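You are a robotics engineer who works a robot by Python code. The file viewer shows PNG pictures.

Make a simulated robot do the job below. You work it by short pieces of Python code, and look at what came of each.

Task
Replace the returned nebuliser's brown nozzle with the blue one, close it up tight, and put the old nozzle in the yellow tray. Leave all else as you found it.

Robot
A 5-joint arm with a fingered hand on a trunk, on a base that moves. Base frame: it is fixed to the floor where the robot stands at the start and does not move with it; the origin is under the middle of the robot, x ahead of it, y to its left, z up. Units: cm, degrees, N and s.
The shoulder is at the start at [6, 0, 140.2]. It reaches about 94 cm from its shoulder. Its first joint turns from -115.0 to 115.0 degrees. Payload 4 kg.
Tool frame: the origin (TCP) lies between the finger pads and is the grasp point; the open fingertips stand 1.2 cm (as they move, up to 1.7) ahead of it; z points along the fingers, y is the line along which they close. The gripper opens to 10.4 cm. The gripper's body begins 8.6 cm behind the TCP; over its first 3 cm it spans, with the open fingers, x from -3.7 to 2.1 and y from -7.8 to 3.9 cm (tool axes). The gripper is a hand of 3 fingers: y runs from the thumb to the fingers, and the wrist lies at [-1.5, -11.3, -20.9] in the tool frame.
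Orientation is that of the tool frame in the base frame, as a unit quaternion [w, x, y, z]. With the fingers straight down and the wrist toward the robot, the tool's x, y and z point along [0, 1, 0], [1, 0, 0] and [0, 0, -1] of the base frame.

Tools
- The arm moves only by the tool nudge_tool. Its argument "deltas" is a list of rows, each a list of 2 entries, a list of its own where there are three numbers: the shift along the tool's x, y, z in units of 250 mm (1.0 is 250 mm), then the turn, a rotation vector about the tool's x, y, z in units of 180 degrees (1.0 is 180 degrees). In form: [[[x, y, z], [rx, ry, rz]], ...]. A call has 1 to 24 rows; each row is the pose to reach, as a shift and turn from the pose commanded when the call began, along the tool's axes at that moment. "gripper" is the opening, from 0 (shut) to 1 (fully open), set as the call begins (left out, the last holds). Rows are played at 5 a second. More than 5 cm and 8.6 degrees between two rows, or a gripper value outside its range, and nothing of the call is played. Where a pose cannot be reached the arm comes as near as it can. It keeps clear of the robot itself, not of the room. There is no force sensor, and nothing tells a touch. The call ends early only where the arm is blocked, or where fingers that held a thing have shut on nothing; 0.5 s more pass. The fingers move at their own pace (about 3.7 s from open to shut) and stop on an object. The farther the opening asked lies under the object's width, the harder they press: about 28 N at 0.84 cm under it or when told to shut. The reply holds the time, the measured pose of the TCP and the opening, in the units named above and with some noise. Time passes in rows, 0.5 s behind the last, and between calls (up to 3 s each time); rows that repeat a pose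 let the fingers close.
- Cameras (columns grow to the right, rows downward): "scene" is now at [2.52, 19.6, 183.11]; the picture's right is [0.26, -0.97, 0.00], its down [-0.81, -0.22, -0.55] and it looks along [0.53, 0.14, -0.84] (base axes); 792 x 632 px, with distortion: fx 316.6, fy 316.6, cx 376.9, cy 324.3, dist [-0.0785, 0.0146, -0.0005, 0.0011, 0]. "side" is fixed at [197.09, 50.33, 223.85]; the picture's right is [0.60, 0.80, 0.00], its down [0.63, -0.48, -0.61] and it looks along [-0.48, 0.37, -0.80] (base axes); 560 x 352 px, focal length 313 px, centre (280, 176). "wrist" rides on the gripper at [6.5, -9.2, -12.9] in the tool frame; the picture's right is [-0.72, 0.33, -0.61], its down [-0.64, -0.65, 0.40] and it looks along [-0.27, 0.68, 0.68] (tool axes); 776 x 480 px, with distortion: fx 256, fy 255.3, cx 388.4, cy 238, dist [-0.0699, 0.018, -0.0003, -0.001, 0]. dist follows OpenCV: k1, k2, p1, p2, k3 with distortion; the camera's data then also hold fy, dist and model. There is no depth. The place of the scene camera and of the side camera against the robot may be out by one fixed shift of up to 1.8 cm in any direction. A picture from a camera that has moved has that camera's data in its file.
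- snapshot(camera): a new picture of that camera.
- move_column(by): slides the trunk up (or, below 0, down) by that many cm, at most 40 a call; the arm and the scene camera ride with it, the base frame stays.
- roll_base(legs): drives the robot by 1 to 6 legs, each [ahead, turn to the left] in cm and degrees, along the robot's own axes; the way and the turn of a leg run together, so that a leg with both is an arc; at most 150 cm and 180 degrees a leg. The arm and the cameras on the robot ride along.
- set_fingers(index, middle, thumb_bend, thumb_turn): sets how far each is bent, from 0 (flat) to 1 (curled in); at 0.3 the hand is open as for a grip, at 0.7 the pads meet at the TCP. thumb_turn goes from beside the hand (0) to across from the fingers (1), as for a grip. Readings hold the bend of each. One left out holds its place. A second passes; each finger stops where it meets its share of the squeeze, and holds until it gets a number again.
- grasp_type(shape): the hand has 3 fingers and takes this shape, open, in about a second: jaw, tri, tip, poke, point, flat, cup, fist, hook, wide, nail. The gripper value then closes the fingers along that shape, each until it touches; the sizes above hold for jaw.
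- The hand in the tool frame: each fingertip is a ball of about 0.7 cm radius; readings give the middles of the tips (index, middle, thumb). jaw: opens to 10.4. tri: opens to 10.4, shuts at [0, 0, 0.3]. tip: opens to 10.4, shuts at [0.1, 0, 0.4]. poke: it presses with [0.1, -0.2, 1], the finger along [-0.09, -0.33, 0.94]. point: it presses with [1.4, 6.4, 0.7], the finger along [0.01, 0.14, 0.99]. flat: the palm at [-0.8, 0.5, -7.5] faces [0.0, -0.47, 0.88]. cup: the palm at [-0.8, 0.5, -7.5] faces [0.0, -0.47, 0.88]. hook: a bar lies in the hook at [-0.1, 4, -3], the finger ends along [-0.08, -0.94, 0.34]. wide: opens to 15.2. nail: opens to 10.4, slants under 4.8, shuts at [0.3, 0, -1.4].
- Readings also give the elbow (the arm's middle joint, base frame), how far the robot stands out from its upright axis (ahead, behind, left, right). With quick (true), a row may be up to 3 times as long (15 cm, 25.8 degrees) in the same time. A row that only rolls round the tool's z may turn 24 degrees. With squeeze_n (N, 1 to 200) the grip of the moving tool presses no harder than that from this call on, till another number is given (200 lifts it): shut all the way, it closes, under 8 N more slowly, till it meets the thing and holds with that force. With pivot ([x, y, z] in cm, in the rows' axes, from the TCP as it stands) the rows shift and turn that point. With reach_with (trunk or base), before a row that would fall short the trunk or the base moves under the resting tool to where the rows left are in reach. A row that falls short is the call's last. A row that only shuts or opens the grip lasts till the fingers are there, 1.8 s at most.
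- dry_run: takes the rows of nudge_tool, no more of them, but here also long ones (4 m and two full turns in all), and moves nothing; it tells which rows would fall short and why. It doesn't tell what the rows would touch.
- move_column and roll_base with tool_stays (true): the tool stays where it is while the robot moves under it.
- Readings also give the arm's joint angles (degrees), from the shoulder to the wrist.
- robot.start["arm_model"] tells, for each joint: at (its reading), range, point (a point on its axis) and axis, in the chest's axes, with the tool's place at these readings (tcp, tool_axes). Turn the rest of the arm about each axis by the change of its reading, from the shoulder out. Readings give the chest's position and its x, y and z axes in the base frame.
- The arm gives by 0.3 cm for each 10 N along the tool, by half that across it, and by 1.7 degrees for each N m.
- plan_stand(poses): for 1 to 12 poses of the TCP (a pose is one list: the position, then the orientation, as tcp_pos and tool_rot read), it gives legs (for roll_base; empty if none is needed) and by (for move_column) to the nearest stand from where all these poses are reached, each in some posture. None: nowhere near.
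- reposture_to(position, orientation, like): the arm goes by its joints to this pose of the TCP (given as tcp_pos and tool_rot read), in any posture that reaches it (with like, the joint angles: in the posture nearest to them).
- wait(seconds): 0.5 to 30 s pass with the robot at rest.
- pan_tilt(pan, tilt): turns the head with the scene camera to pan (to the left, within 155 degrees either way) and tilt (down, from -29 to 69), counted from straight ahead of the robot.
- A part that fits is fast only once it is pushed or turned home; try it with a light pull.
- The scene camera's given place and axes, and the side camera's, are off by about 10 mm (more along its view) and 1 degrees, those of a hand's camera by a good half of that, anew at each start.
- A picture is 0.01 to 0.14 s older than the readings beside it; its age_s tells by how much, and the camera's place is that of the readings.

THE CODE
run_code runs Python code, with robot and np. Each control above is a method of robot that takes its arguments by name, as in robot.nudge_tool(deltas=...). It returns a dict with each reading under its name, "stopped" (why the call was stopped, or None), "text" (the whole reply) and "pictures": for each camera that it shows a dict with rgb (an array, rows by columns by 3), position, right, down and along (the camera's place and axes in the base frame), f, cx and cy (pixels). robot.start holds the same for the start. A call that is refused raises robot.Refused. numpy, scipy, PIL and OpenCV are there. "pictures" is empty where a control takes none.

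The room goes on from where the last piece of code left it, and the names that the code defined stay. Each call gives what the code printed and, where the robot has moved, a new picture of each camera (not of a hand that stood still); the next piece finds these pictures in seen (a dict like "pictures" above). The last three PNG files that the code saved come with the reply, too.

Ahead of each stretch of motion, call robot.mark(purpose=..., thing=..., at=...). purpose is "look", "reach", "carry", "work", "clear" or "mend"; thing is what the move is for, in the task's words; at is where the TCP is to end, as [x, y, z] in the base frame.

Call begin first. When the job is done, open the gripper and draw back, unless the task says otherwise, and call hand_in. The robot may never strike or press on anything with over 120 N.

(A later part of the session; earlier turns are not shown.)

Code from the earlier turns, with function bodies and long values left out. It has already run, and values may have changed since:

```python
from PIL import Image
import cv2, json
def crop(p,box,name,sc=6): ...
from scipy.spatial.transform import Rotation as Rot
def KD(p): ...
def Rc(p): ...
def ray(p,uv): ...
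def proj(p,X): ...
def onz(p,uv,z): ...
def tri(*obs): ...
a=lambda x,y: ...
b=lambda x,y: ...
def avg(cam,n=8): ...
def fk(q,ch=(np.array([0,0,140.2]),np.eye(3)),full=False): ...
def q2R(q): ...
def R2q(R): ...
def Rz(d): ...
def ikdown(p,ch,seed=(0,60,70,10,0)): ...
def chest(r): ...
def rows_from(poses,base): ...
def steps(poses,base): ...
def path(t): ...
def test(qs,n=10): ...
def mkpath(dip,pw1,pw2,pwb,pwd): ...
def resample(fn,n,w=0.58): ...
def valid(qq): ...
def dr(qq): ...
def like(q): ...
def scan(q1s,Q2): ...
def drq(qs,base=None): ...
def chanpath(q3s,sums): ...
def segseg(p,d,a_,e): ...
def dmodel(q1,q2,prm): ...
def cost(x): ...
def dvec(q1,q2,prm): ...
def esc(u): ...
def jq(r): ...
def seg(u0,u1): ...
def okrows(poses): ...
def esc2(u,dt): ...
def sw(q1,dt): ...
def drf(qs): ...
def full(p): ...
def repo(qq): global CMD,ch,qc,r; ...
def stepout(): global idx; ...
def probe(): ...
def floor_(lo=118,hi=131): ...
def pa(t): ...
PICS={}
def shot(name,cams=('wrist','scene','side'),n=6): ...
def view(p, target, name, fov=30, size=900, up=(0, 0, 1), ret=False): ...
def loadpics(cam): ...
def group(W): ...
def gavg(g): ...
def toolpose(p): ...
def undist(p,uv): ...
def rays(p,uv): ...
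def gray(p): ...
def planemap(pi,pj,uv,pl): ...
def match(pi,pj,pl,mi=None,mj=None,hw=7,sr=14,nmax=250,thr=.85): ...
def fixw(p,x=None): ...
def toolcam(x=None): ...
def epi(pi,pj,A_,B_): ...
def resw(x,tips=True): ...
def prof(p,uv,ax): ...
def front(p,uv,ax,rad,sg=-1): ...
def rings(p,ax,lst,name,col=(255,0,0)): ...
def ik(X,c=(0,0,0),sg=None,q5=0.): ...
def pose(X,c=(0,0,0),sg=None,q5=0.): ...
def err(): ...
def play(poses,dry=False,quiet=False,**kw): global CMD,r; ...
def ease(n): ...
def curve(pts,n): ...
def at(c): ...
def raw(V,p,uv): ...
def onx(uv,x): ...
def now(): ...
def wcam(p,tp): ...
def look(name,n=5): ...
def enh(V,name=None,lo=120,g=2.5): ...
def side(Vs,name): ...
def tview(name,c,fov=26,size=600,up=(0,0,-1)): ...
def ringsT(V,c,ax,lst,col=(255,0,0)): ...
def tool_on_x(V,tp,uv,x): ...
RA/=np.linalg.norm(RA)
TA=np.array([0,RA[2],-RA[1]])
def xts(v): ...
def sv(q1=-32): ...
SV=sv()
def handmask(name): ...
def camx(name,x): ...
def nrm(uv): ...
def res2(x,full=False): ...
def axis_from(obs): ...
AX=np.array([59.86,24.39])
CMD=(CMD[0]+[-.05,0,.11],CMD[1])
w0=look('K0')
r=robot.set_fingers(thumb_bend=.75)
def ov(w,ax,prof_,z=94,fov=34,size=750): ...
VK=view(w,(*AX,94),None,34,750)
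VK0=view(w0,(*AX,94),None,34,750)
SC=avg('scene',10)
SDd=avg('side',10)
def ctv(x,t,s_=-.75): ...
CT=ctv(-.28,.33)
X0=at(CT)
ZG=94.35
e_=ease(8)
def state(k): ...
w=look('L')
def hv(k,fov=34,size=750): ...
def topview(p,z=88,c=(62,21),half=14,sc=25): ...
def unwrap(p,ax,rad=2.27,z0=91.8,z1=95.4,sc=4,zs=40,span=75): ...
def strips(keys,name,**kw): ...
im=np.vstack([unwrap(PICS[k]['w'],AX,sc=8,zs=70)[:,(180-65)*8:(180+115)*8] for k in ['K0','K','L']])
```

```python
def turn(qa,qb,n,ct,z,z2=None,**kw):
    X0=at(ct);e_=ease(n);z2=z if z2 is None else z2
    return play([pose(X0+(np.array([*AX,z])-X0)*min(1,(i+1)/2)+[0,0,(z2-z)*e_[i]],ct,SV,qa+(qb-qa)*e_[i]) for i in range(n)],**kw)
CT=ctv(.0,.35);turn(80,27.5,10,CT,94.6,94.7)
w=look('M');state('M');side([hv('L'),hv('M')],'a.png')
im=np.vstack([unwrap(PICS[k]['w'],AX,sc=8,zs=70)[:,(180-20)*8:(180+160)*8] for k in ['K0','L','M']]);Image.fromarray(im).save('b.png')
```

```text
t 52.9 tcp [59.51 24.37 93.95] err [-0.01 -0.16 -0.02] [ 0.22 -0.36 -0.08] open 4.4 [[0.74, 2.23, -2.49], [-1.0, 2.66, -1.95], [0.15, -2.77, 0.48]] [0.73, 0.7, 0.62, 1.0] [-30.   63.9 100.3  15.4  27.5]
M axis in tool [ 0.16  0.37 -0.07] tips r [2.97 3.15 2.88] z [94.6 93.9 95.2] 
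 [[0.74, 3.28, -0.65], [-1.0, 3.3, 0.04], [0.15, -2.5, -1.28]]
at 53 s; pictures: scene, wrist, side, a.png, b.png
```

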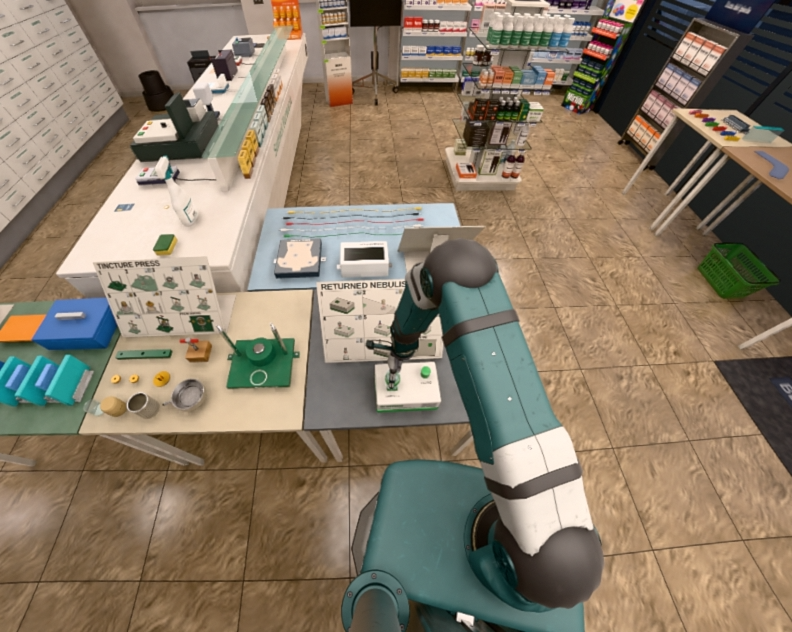

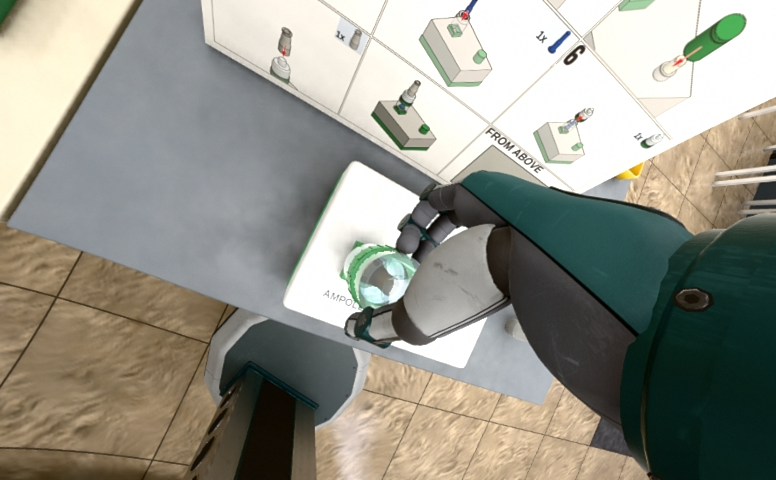

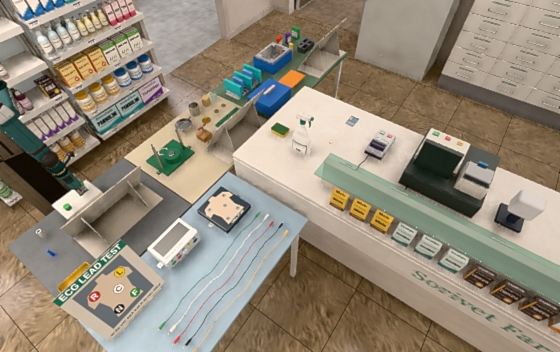

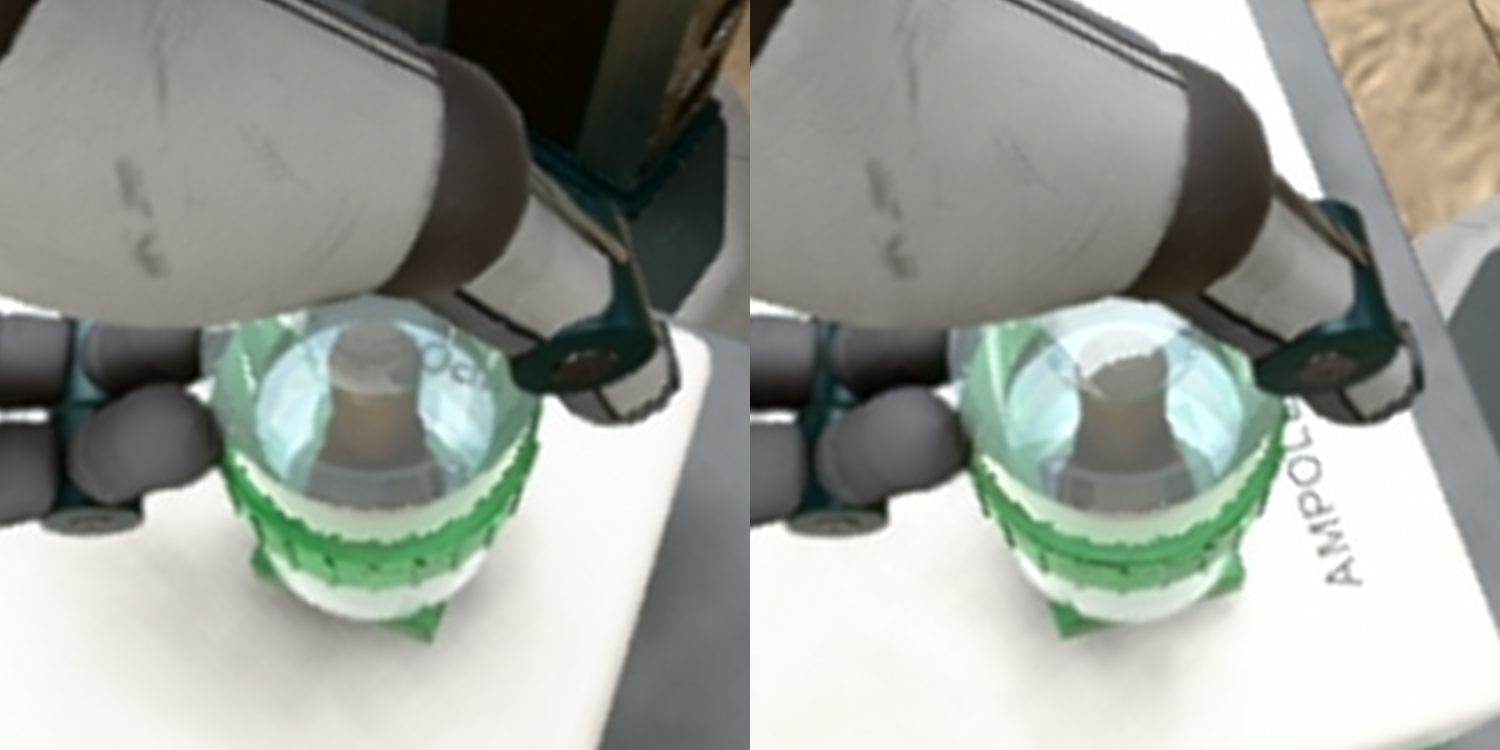

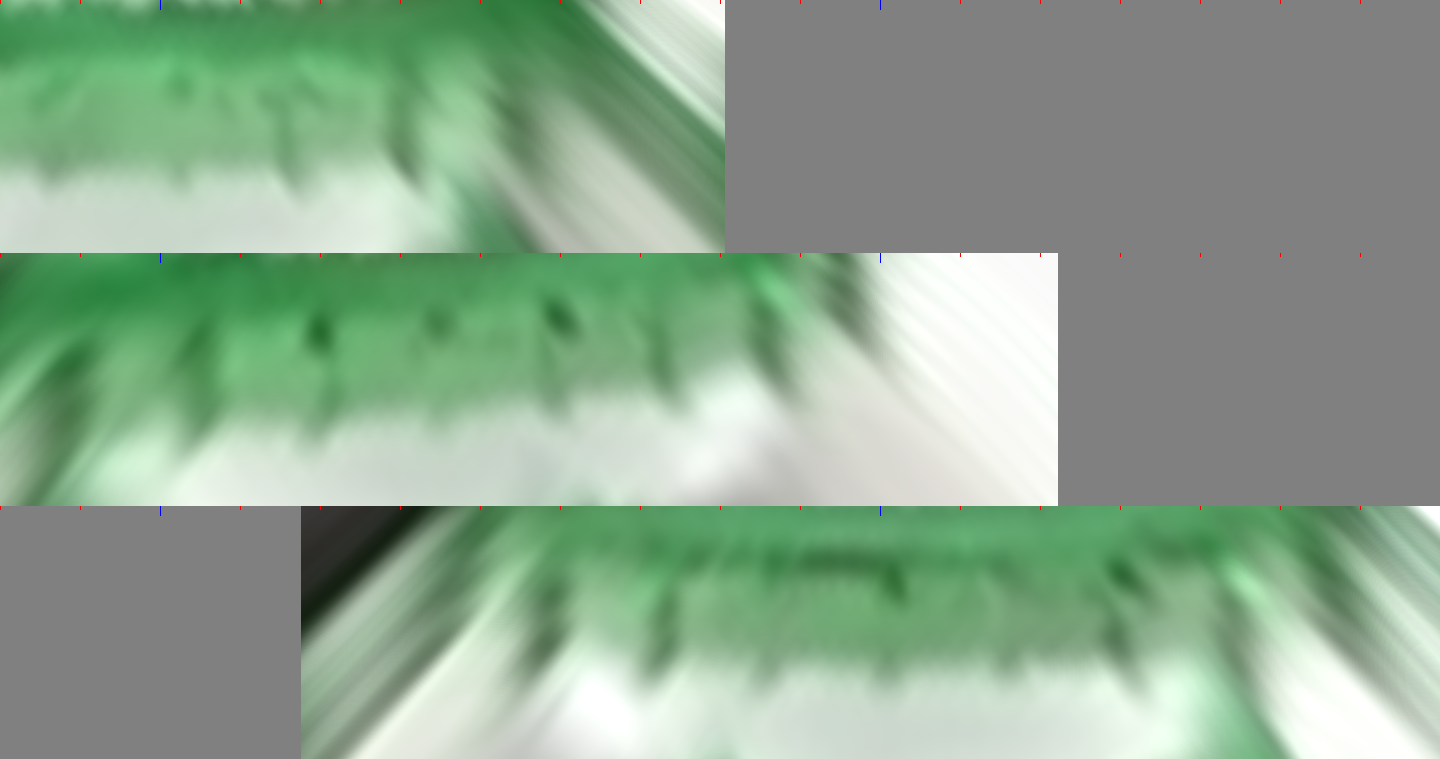

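```python
CT=ctv(.1,.37);turn(27.5,-62.5,15,CT,94.7,95.05)
w=look('N');state('N');side([hv('M'),hv('N')],'a.png')
SN=avg('scene',10);SDn=avg('side',10);side([view(SDd,(59.3,24.5,93),None,5,500),view(SDn,(59.3,24.5,93),None,5,500),view(SN,(59.3,24.8,93),None,9,500)],'b.png')
```

```text
t 56.2 tcp [60.02 24.04 94.3 ] err [ 0.24 -0.05 -0.18] [ 0.18 -0.19  0.02] open 4.39 [[0.74, 2.23, -2.49], [-1.0, 2.66, -1.95], [0.15, -2.77, 0.48]] [0.73, 0.69, 0.63, 1.0] [-36.4  64.1  98.6  17.  -62.6]
N axis in tool [0.33 0.46 0.12] tips r [2.85 3.13 2.97] z [94.77 94.09 95.4 ] 
 [[0.74, 3.28, -0.65], [-1.0, 3.3, 0.04], [0.15, -2.5, -1.28]]
at 56 s; pictures: scene, wrist, side, a.png, b.png
```

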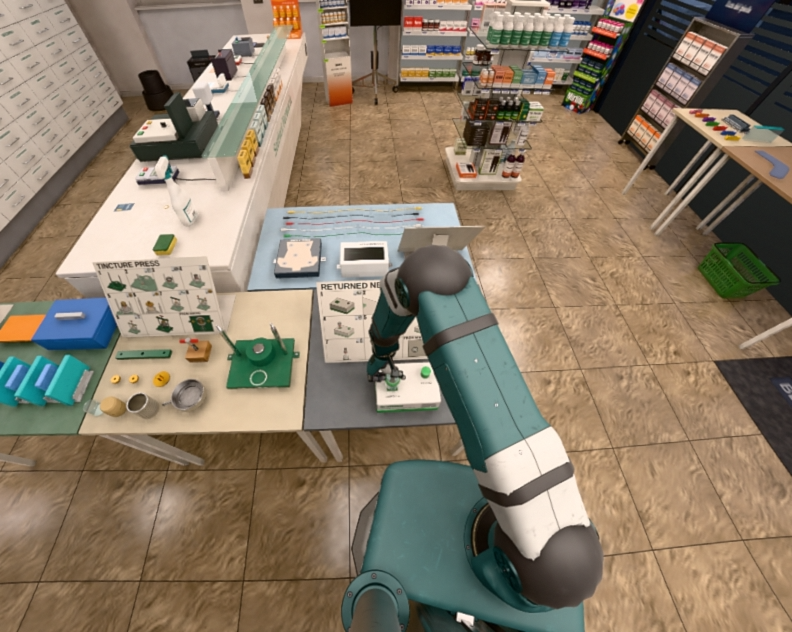

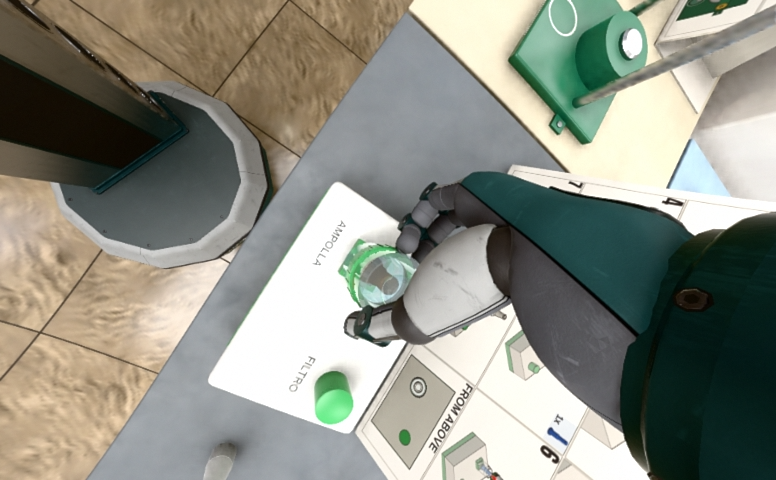

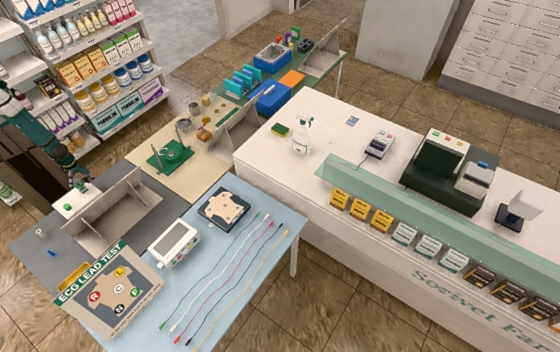

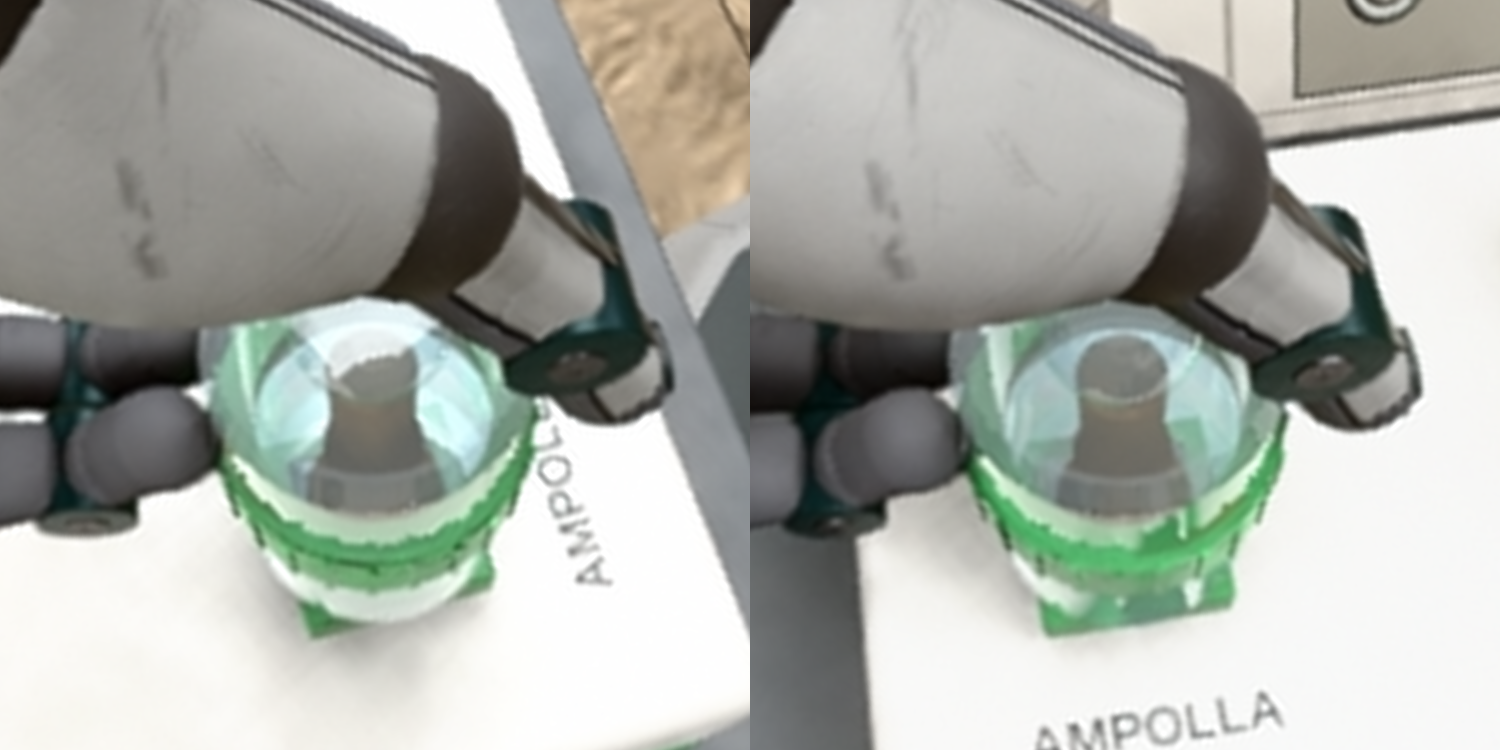

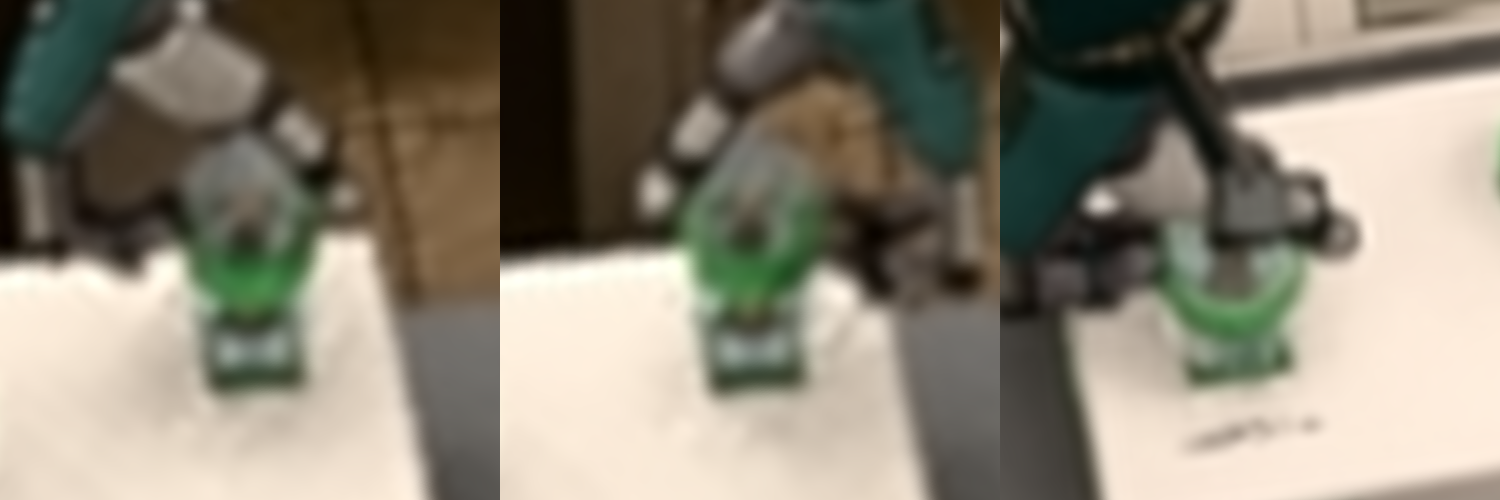

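```python
CT=ctv(.22,.42);turn(-62.5,-167.5,18,CT,95.05,95.35)
w=look('O');state('O');side([hv('N'),hv('O')],'a.png')
SO=avg('scene',10);SDo=avg('side',10);side([view(SDd,(59.3,24.5,93),None,5,500),view(SDo,(59.3,24.5,93),None,5,500),view(SO,(59.3,24.8,93),None,9,500)],'b.png')
```

```text
t 60.1 tcp [60.15 24.76 94.6 ] err [ 0.16  0.07 -0.13] [-0.27  0.35 -0.08] open 4.36 [[0.73, 2.26, -2.39], [-0.98, 2.7, -1.84], [0.21, -2.74, 0.55]] [0.73, 0.68, 0.63, 0.99] [ -36.8   60.9  109.5   10.  -167.5]
O axis in tool [0.21 0.59 0.48] tips r [2.69 2.92 3.13] z [95.05 94.34 95.66] 
 [[0.73, 3.24, -0.55], [-0.98, 3.26, 0.16], [0.21, -2.52, -1.21]]
at 60 s; pictures: scene, wrist, side, a.png, b.png
```

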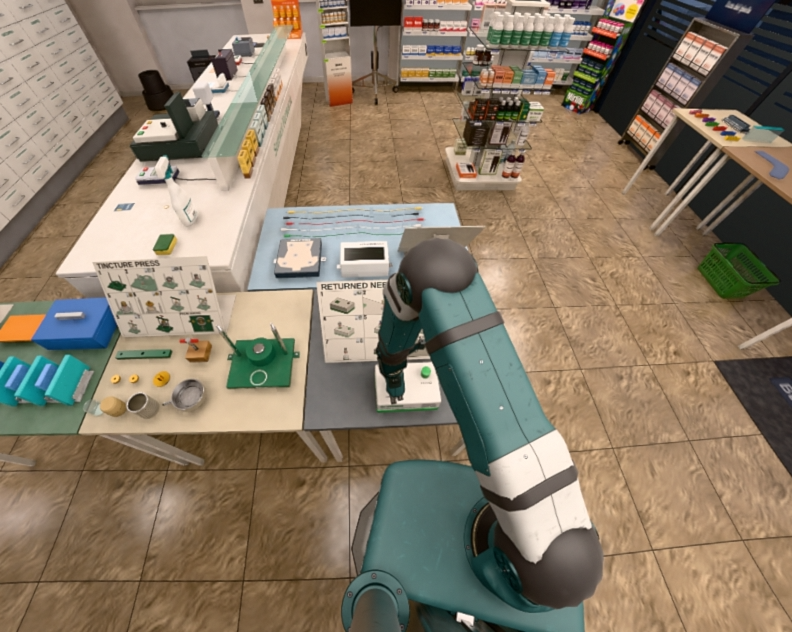

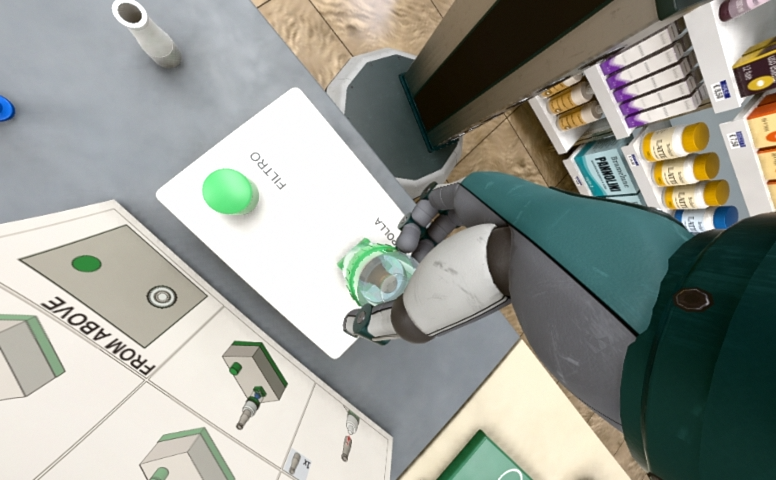

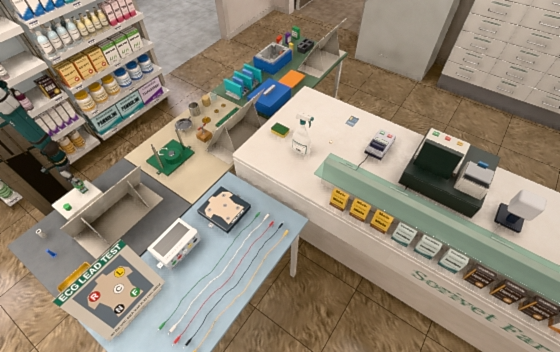

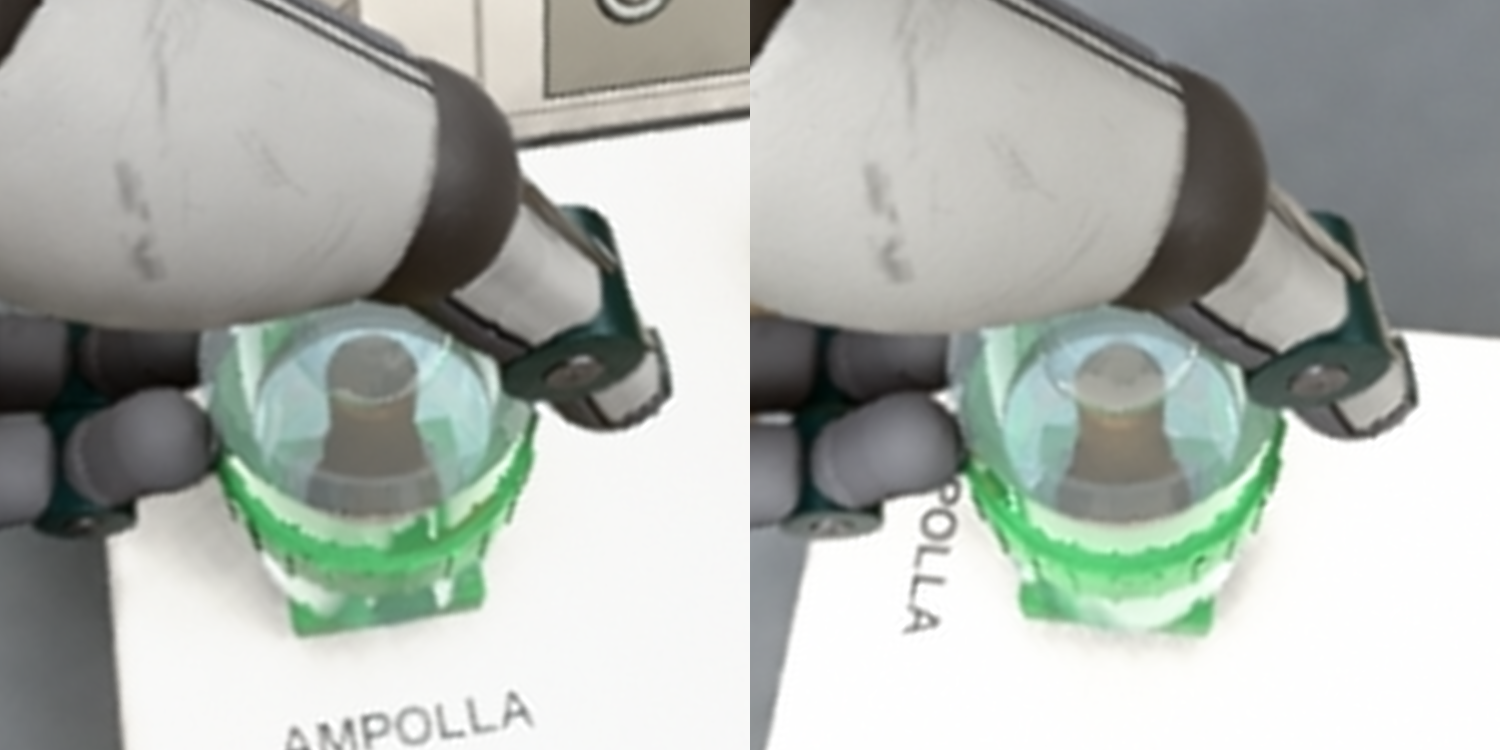

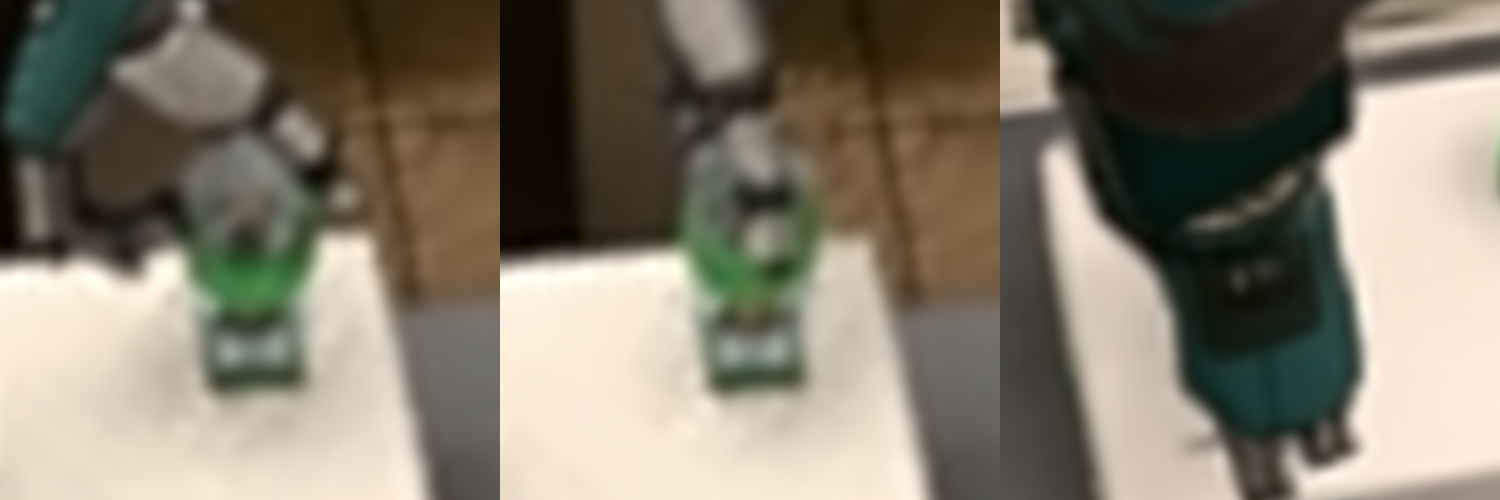

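```python
def toworld(V,tp):
    P,R=tp;o=dict(V);o['position']=P+R@V['position']
    for k in('right','down','along'):o[k]=R@V[k]
    return o
def green(V):
    im=np.array(V['rgb'],float);return im[...,1]-(im[...,0]+im[...,2])/2
for k,cs,noz in [('K',[(323,623),(503,565)],(385,330)),('L',[(432,642)],(375,357)),('M',[(312,639),(493,590)],(372,362)),('N',[(297,636),(482,606)],(372,372)),('O',[(272,615),(462,637)],(370,380))]:
    V=toworld(hv(k),PICS[k]['w']['tp']);g=green(V)[:,362:392].mean(1);y=545+int(np.argmax(g[545:]<.5*g[565:575].mean())) if k!='K' else 530+int(np.argmax(g[530:]<.5*g[540:550].mean()))
    print(k,PICS[k]['r']['chest position'],[onz(V,c,88)[:2] for c in cs],'noz',onz(V,noz,95.4)[:2],y,front(V,(377,y),np.array([59.98,24.42]),2.25),front(V,(377,y),AX,2.25))
for nm,p in [('A',PICS['A']['side']),('K',SDd),('N',SDn),('O',SDo)]:
    V=view(p,(59.3,24.5,93),None,5,500);g=green(V)[:,215:240].mean(1);g2=green(V)[:,265:290].mean(1)
    print(nm,g[280:325:4].round(),g2[280:325:4].round())
print(proj(V,[[59.3,24.5,93],[59.3,24.5,94]]))
```

```text
K [17.65, 0.11, 139.0] [array([62.04, 23.42]), array([61.03, 26.62])] noz [59.82 24.48] 567 92.79 92.3
L [17.64, -0.18, 139.16] [array([60.93, 26.37])] noz [59.75 24.16] 591 93.42 92.91
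M [17.69, -0.0, 139.0] [array([60.94, 26.42]), array([57.72, 25.47])] noz [59.87 24.21] 592 93.0 92.91
N [17.94, 0.11, 139.0] [array([58.  , 25.44]), array([58.99, 22.21])] noz [60.15 24.35] 619 91.5 92.1
O [17.79, 0.21, 139.17] [array([58.87, 22.45]), array([62.21, 23.44])] noz [59.96 24.66] 545 96.31 96.18
A [63. 62. 59. 56. 51. 46. 41. 36. 30. 25. 21. 17.] [60. 58. 55. 51. 46. 40. 35. 29. 24. 20. 16. 14.]
K [57. 57. 55. 52. 48. 43. 38. 33. 28. 23. 19. 15.] [58. 57. 55. 52. 48. 42. 37. 32. 27. 22. 18. 15.]
N [52. 50. 48. 44. 40. 35. 31. 26. 22. 19. 16. 13.] [47. 44. 40. 36. 31. 26. 22. 18. 15. 12. 11.  9.]
O [52. 49. 45. 41. 36. 32. 27. 23. 19. 16. 13. 12.] [34. 33. 32. 30. 27. 23. 20. 17. 14. 11. 10.  9.]
[[250.   250.  ]
 [250.   228.09]]
at 60 s; pictures: none, as the robot has not moved
```

```python
ch=(np.array([17.645,.065,139.02]),chest(PICS['H']['r'])[1])
def now(): return fk(jq(r),ch)
def thumb(v):
    global r
    r=robot.set_fingers(thumb_bend=v);print(r['stopped'],r['bend'],xts(r['fingertips']).round(2).tolist(),*err())
def rewind(qa,qb,za,zb,n=24):
    c0=xts(CMD[1].T@(np.array([*AX,za])-CMD[0]));ps=[]
    u=np.linspace(0,1,n+1)[1:];e_=np.clip((u-.04)/.92,0,1);e_=.5*e_+.5*(3*e_**2-2*e_**3)
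    tt=np.interp(u,[0,.08,.92,1],[c0[1],-.55,-.55,.1]);xx=np.interp(u,[0,.08,1],[c0[0],0,0])
    ps=[pose([*AX,za+(zb-za)*e_[i]],ctv(xx[i],tt[i]),SV,qa+(qb-qa)*e_[i]) for i in range(n)]
    return play(ps,dry=True,quick=True)
thumb(.36)
rewind(-167.5,120,95.35,94.9)
w=look('P0');state('P0')
thumb(.75)
w=look('P');state('P');side([hv('P0'),hv('P')],'a.png')
```

```text
None [0.73, 0.69, 0.36, 0.98] [[0.73, 3.24, -0.55], [-1.03, 3.36, 0.11], [-0.01, -4.55, -3.2]] [-0.02 -0.09  0.02] [ 0.   -0.   -0.08]
Traceback (most recent call last):
  File "code71", line 14, in <module>
    rewind(-167.5,120,95.35,94.9)
    ~~~~~~^^^^^^^^^^^^^^^^^^^^^^^
  File "code71", line 12, in rewind
    return play(ps,dry=True,quick=True)
  File "code45", line 23, in play
    t=robot.dry_run(deltas=rows)['text']; assert t.startswith('every'),t
                                                 ~~~~~~~~~~~~^^^^^^^^^
AssertionError: would fall short: row 14, 15, 16, 17, 18, 19, 20, 21, 22, 23, 24 (row 14: joint 5 at its end (1 is at the shoulder); short by 0.2 cm and 174.0 degrees; another posture of the arm reaches the last pose; with reach_with the robot looks for a place from which the rows are in reach)
fingertips at the last pose, as now bent (base frame): [[60.6, 21.2, 94.7], [58.9, 21.1, 94.1], [59.7, 29.0, 97.4]]
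at 61 s; pictures: scene, wrist, side
```

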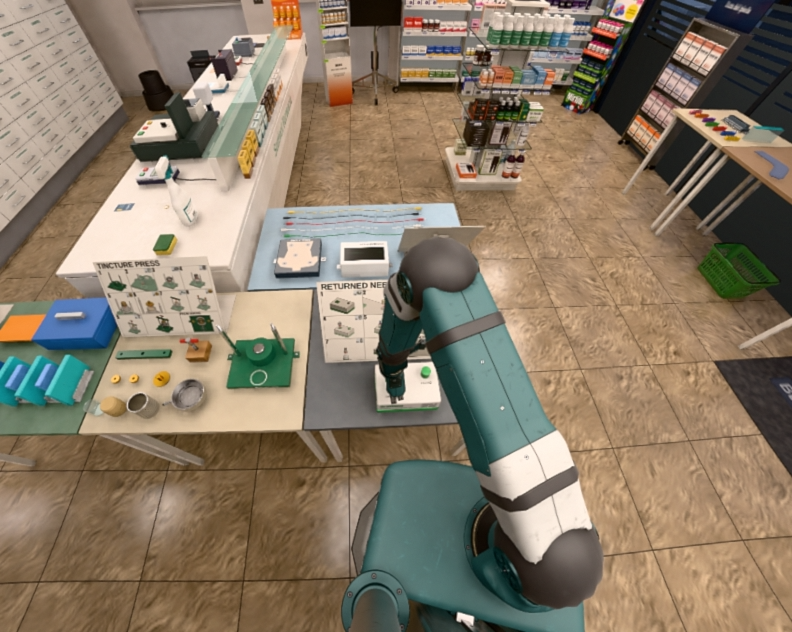

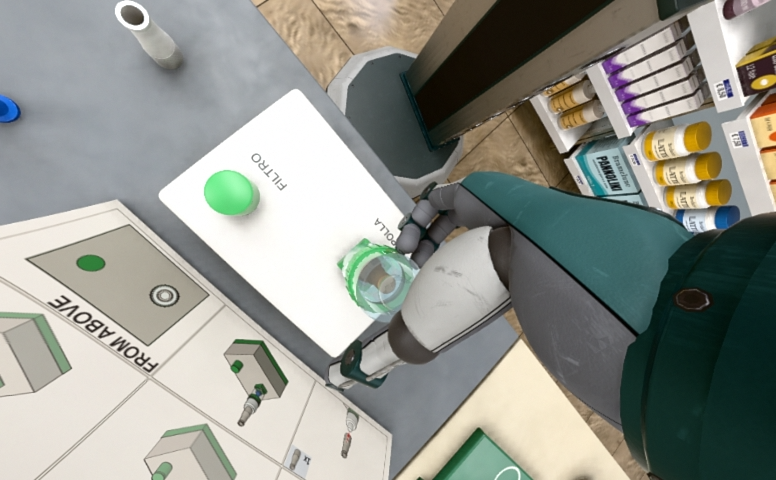

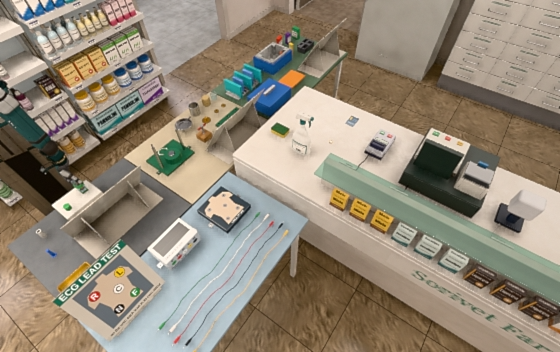

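```python
def rows_from(poses,base):
    P0,R0=base;out=[];pv=np.zeros(3)
    for P,R in poses:
        v=Rot.from_matrix(R0.T@R).as_rotvec();n=np.linalg.norm(v)
        if n>1e-6:
            v2=v*(1-2*np.pi/n)
            if np.linalg.norm(v2-pv)<np.linalg.norm(v-pv): v=v2
        pv=v;out.append([(R0.T@(P-P0)/25).tolist(),(v/np.pi).tolist()])
    return out
def rewind(qa,qb,za,zb,tf,n=24):
    c0=xts(CMD[1].T@(np.array([*AX,za])-CMD[0]))
    u=np.linspace(0,1,n+1)[1:];e_=np.clip((u-.04)/.92,0,1);e_=.5*e_+.5*(3*e_**2-2*e_**3)
    tt=np.interp(u,[0,.08,.92,1],[c0[1],tf-.7,tf-.7,tf]);xx=np.interp(u,[0,.08,1],[c0[0],-.1,-.1])
    ps=[pose([*AX,za+(zb-za)*e_[i]],ctv(xx[i],tt[i]),SV,qa+(qb-qa)*e_[i]) for i in range(n)]
    return play(ps,dry=True,quick=True)
w=look('O2')
if rewind(-167.5,120,95.35,94.85,.4):
    w=look('P0');state('P0')
    thumb(.75)
    w=look('P');state('P');side([hv('P0'),hv('P')],'a.png')
```

```text
t 66.7 tcp [59.95 24.79 94.1 ] err [-0.14 -0.04 -0.03] [ 0.05 -0.08 -0.14] open 6.47 [[0.71, 2.19, -2.44], [-1.03, 2.75, -1.94], [0.01, -5.21, 0.29]] [0.73, 0.68, 0.35, 0.98] [-31.2  61.2 110.1   8.6 120.2]
P0 axis in tool [0.04 0.36 0.07] tips r [2.94 3.19 4.69] z [94.7  93.96 96.98] 
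 [[0.71, 3.22, -0.63], [-1.03, 3.36, 0.11], [0.01, -4.34, -2.9]]
None [0.72, 0.64, 0.63, 1.0] [[0.7, 3.44, -0.35], [-1.01, 3.64, 0.37], [-0.52, -2.32, -1.15]] [0.1  0.19 0.24] [ 0.1  -0.17 -0.04]
P axis in tool [-0.21  0.59  0.34] tips r [2.99 3.15 2.92] z [94.68 93.96 95.49] 
 [[0.7, 3.44, -0.35], [-1.01, 3.64, 0.37], [-0.52, -2.32, -1.15]]
at 68 s; pictures: scene, wrist, side, a.png
```

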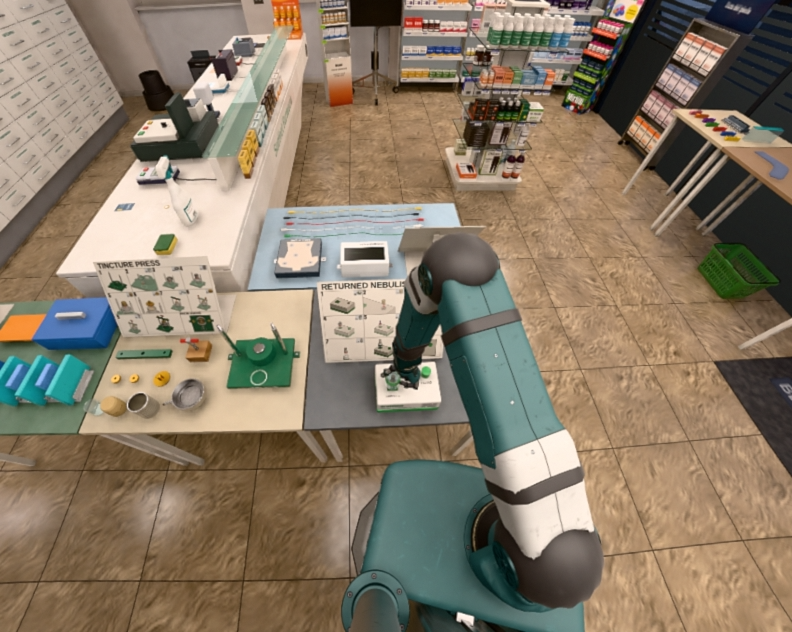

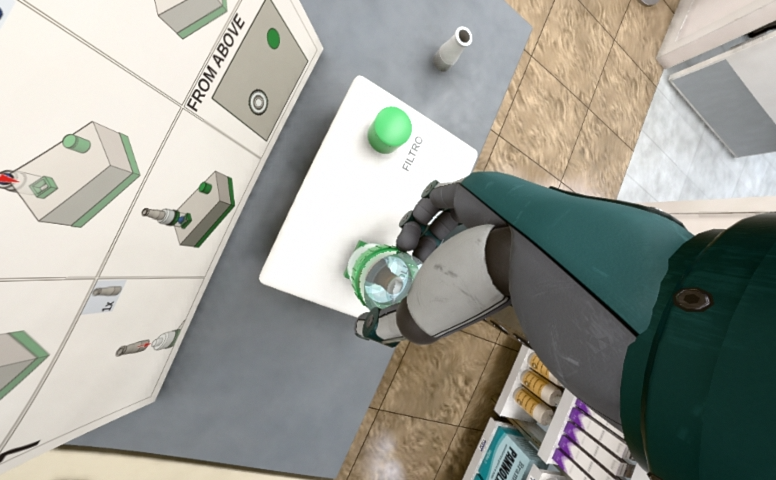

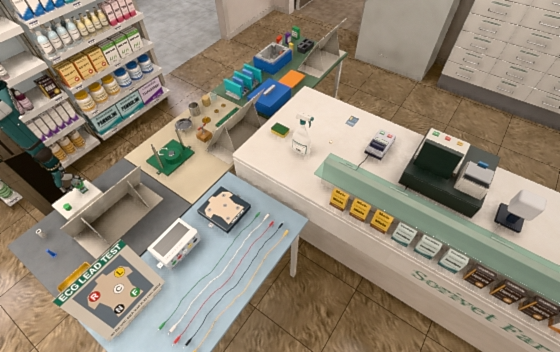

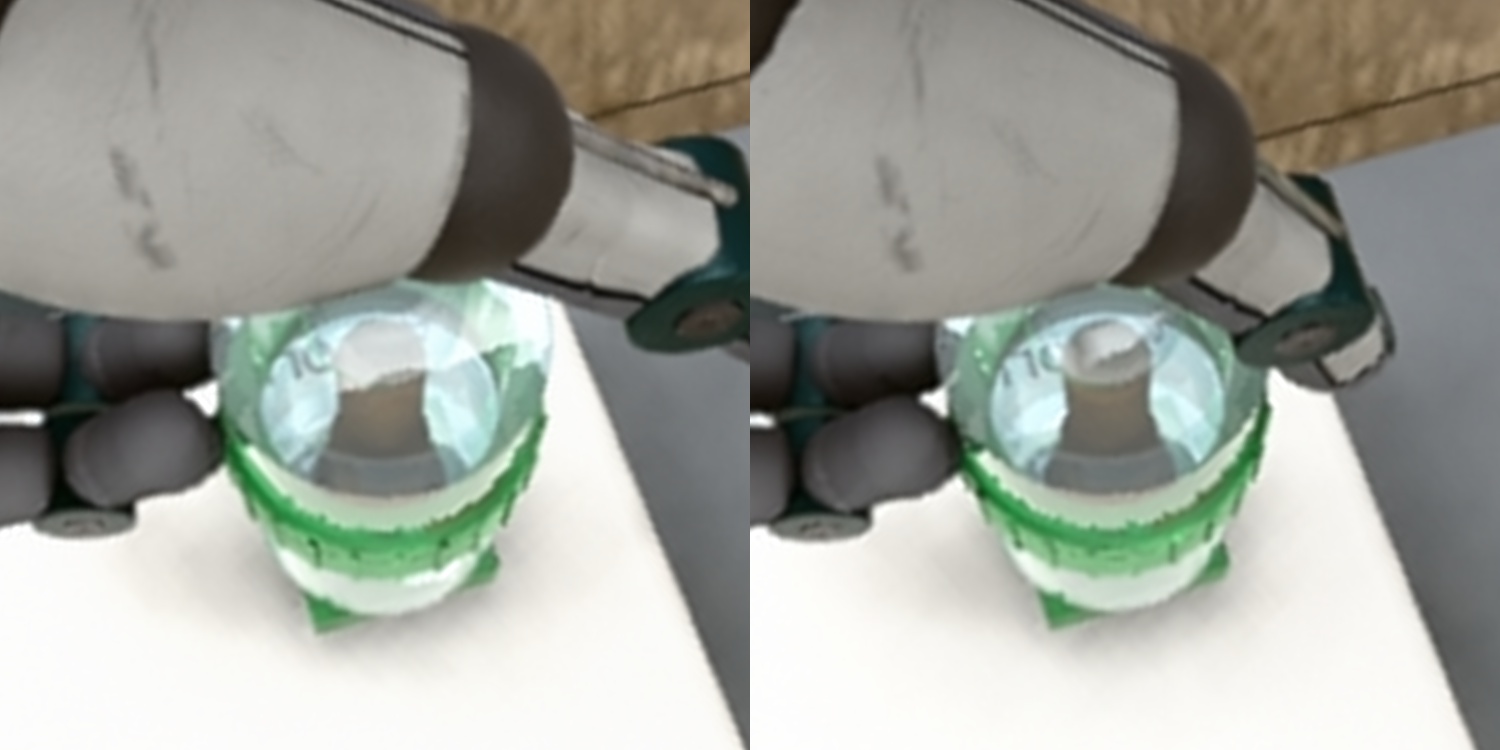

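```python
CT=ctv(0,.68);turn(120,0,20,CT,95.4,95.75)
w=look('Q');state('Q');side([hv('P'),hv('Q')],'a.png')
def ringside(p):
    V=view(p,(59.3,24.5,93),None,5,500);return V,green(V)[270:325:4,215:290].mean(1).round()
SDq=avg('side',10)
for nm,p in [('A',PICS['A']['side']),('N',SDn),('O',SDo),('Q',SDq)]: print(nm,ringside(p)[1])
```

```text
t 72.2 tcp [59.28 24.03 95.  ] err [-0.14 -0.06 -0.14] [ 0.26 -0.42 -0.08] open 4.25 [[0.79, 2.83, -2.29], [-1.1, 3.38, -1.67], [-0.3, -2.12, 0.49]] [0.7, 0.6, 0.65, 1.0] [-31.8  62.9  99.7  16.9   0.1]
Q axis in tool [-0.02  0.82  0.87] tips r [2.92 3.07 2.84] z [95.02 94.19 95.73] 
 [[0.79, 3.64, -0.13], [-1.1, 3.7, 0.7], [-0.3, -1.99, -0.88]]
A [59. 62. 63. 63. 61. 58. 54. 49. 43. 37. 31. 26. 21. 17.]
N [52. 53. 53. 51. 49. 45. 40. 35. 30. 25. 21. 17. 14. 12.]
O [41. 43. 44. 43. 42. 39. 35. 31. 27. 22. 18. 15. 12. 10.]
Q [30. 27. 24. 20. 17. 14. 11.  9.  7.  6.  5.  4.  4.  4.]
at 72 s; pictures: scene, wrist, side, a.png
```

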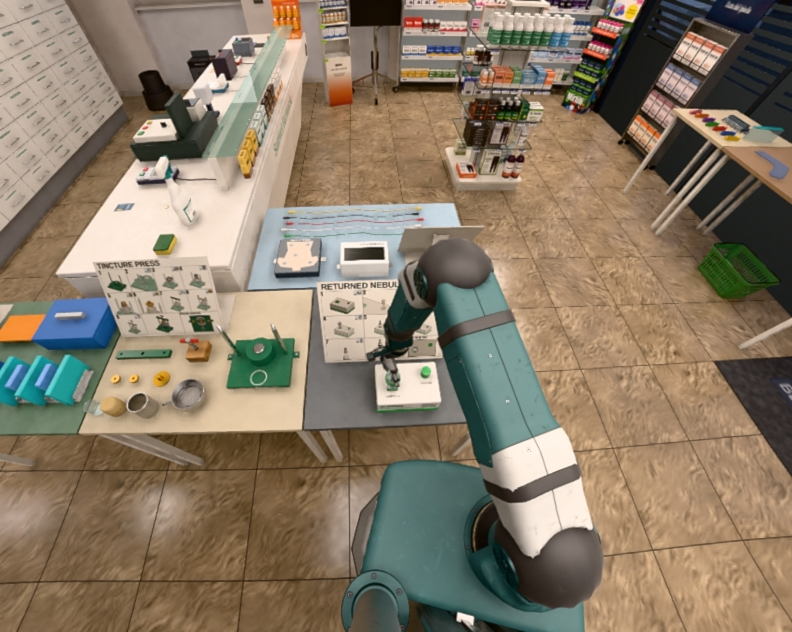

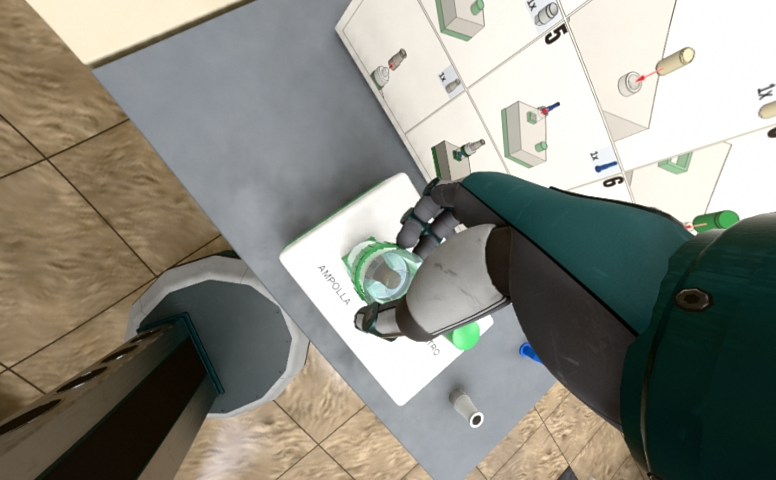

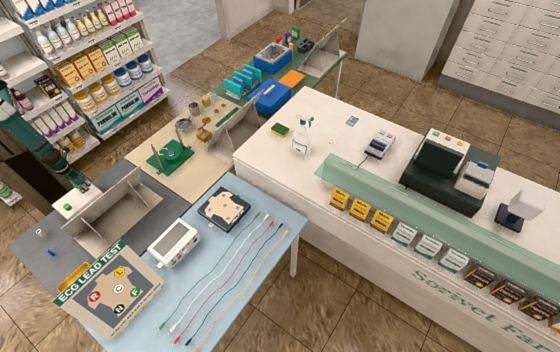

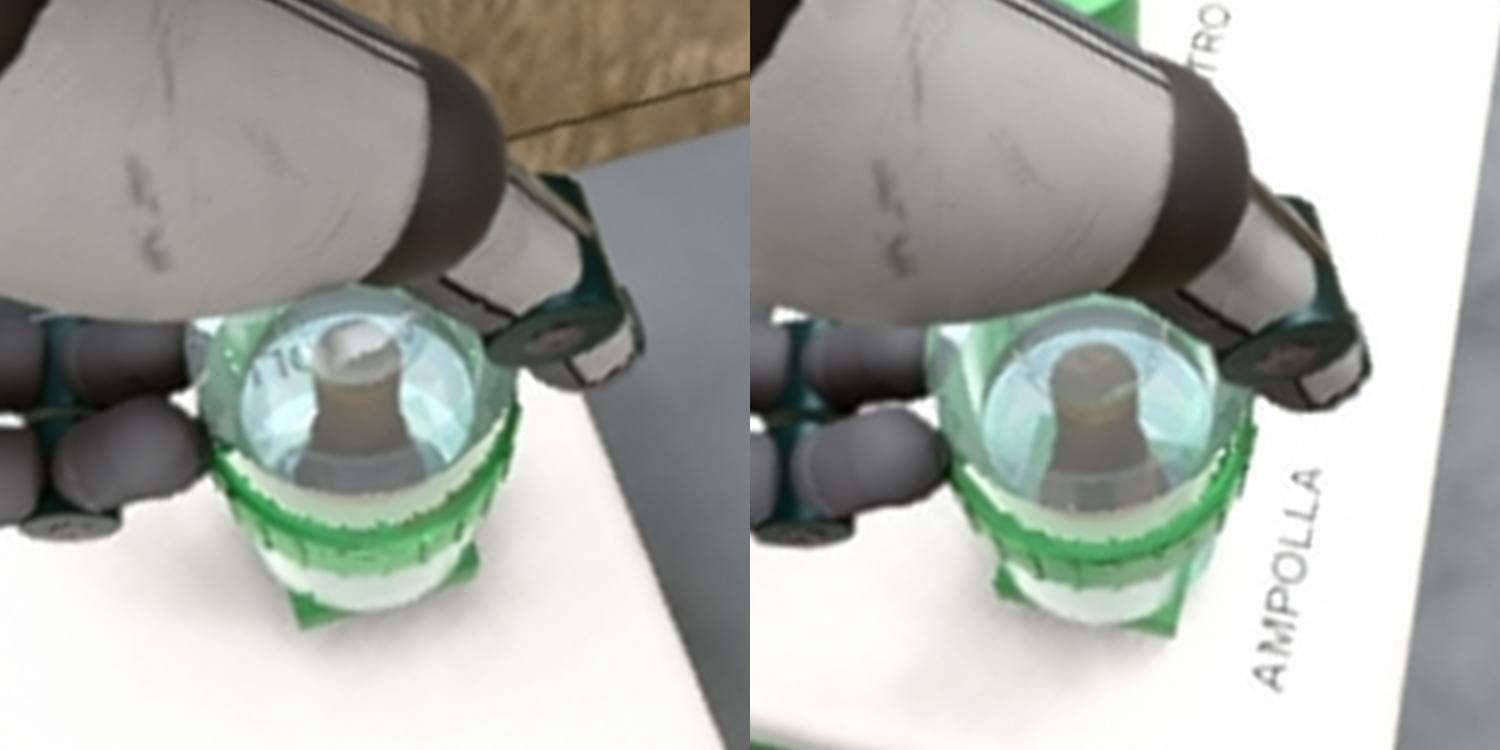

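```python
CT=ctv(0,.8);turn(0,-160,24,CT,95.75,96.2)
w=look('R');state('R');side([hv('Q'),hv('R')],'a.png')
SDr=avg('side',10);side([ringside(p)[0] for p in (PICS['A']['side'],SDo,SDr)],'b.png')
```

```text
Traceback (most recent call last):
  File "code74", line 2, in <module>
    CT=ctv(0,.8);turn(0,-160,24,CT,95.75,96.2)
                 ~~~~^^^^^^^^^^^^^^^^^^^^^^^^^
  File "code67", line 4, in turn
    return play([pose(X0+(np.array([*AX,z])-X0)*min(1,(i+1)/2)+[0,0,(z2-z)*e_[i]],ct,SV,qa+(qb-qa)*e_[i]) for i in range(n)],**kw)
  File "code45", line 24, in play
    r=robot.nudge_tool(deltas=rows,**kw); CMD=ps[-1]
Refused: row 9 steps farther than a row can; nothing moved
at 72 s; pictures: scene, wrist, side
```

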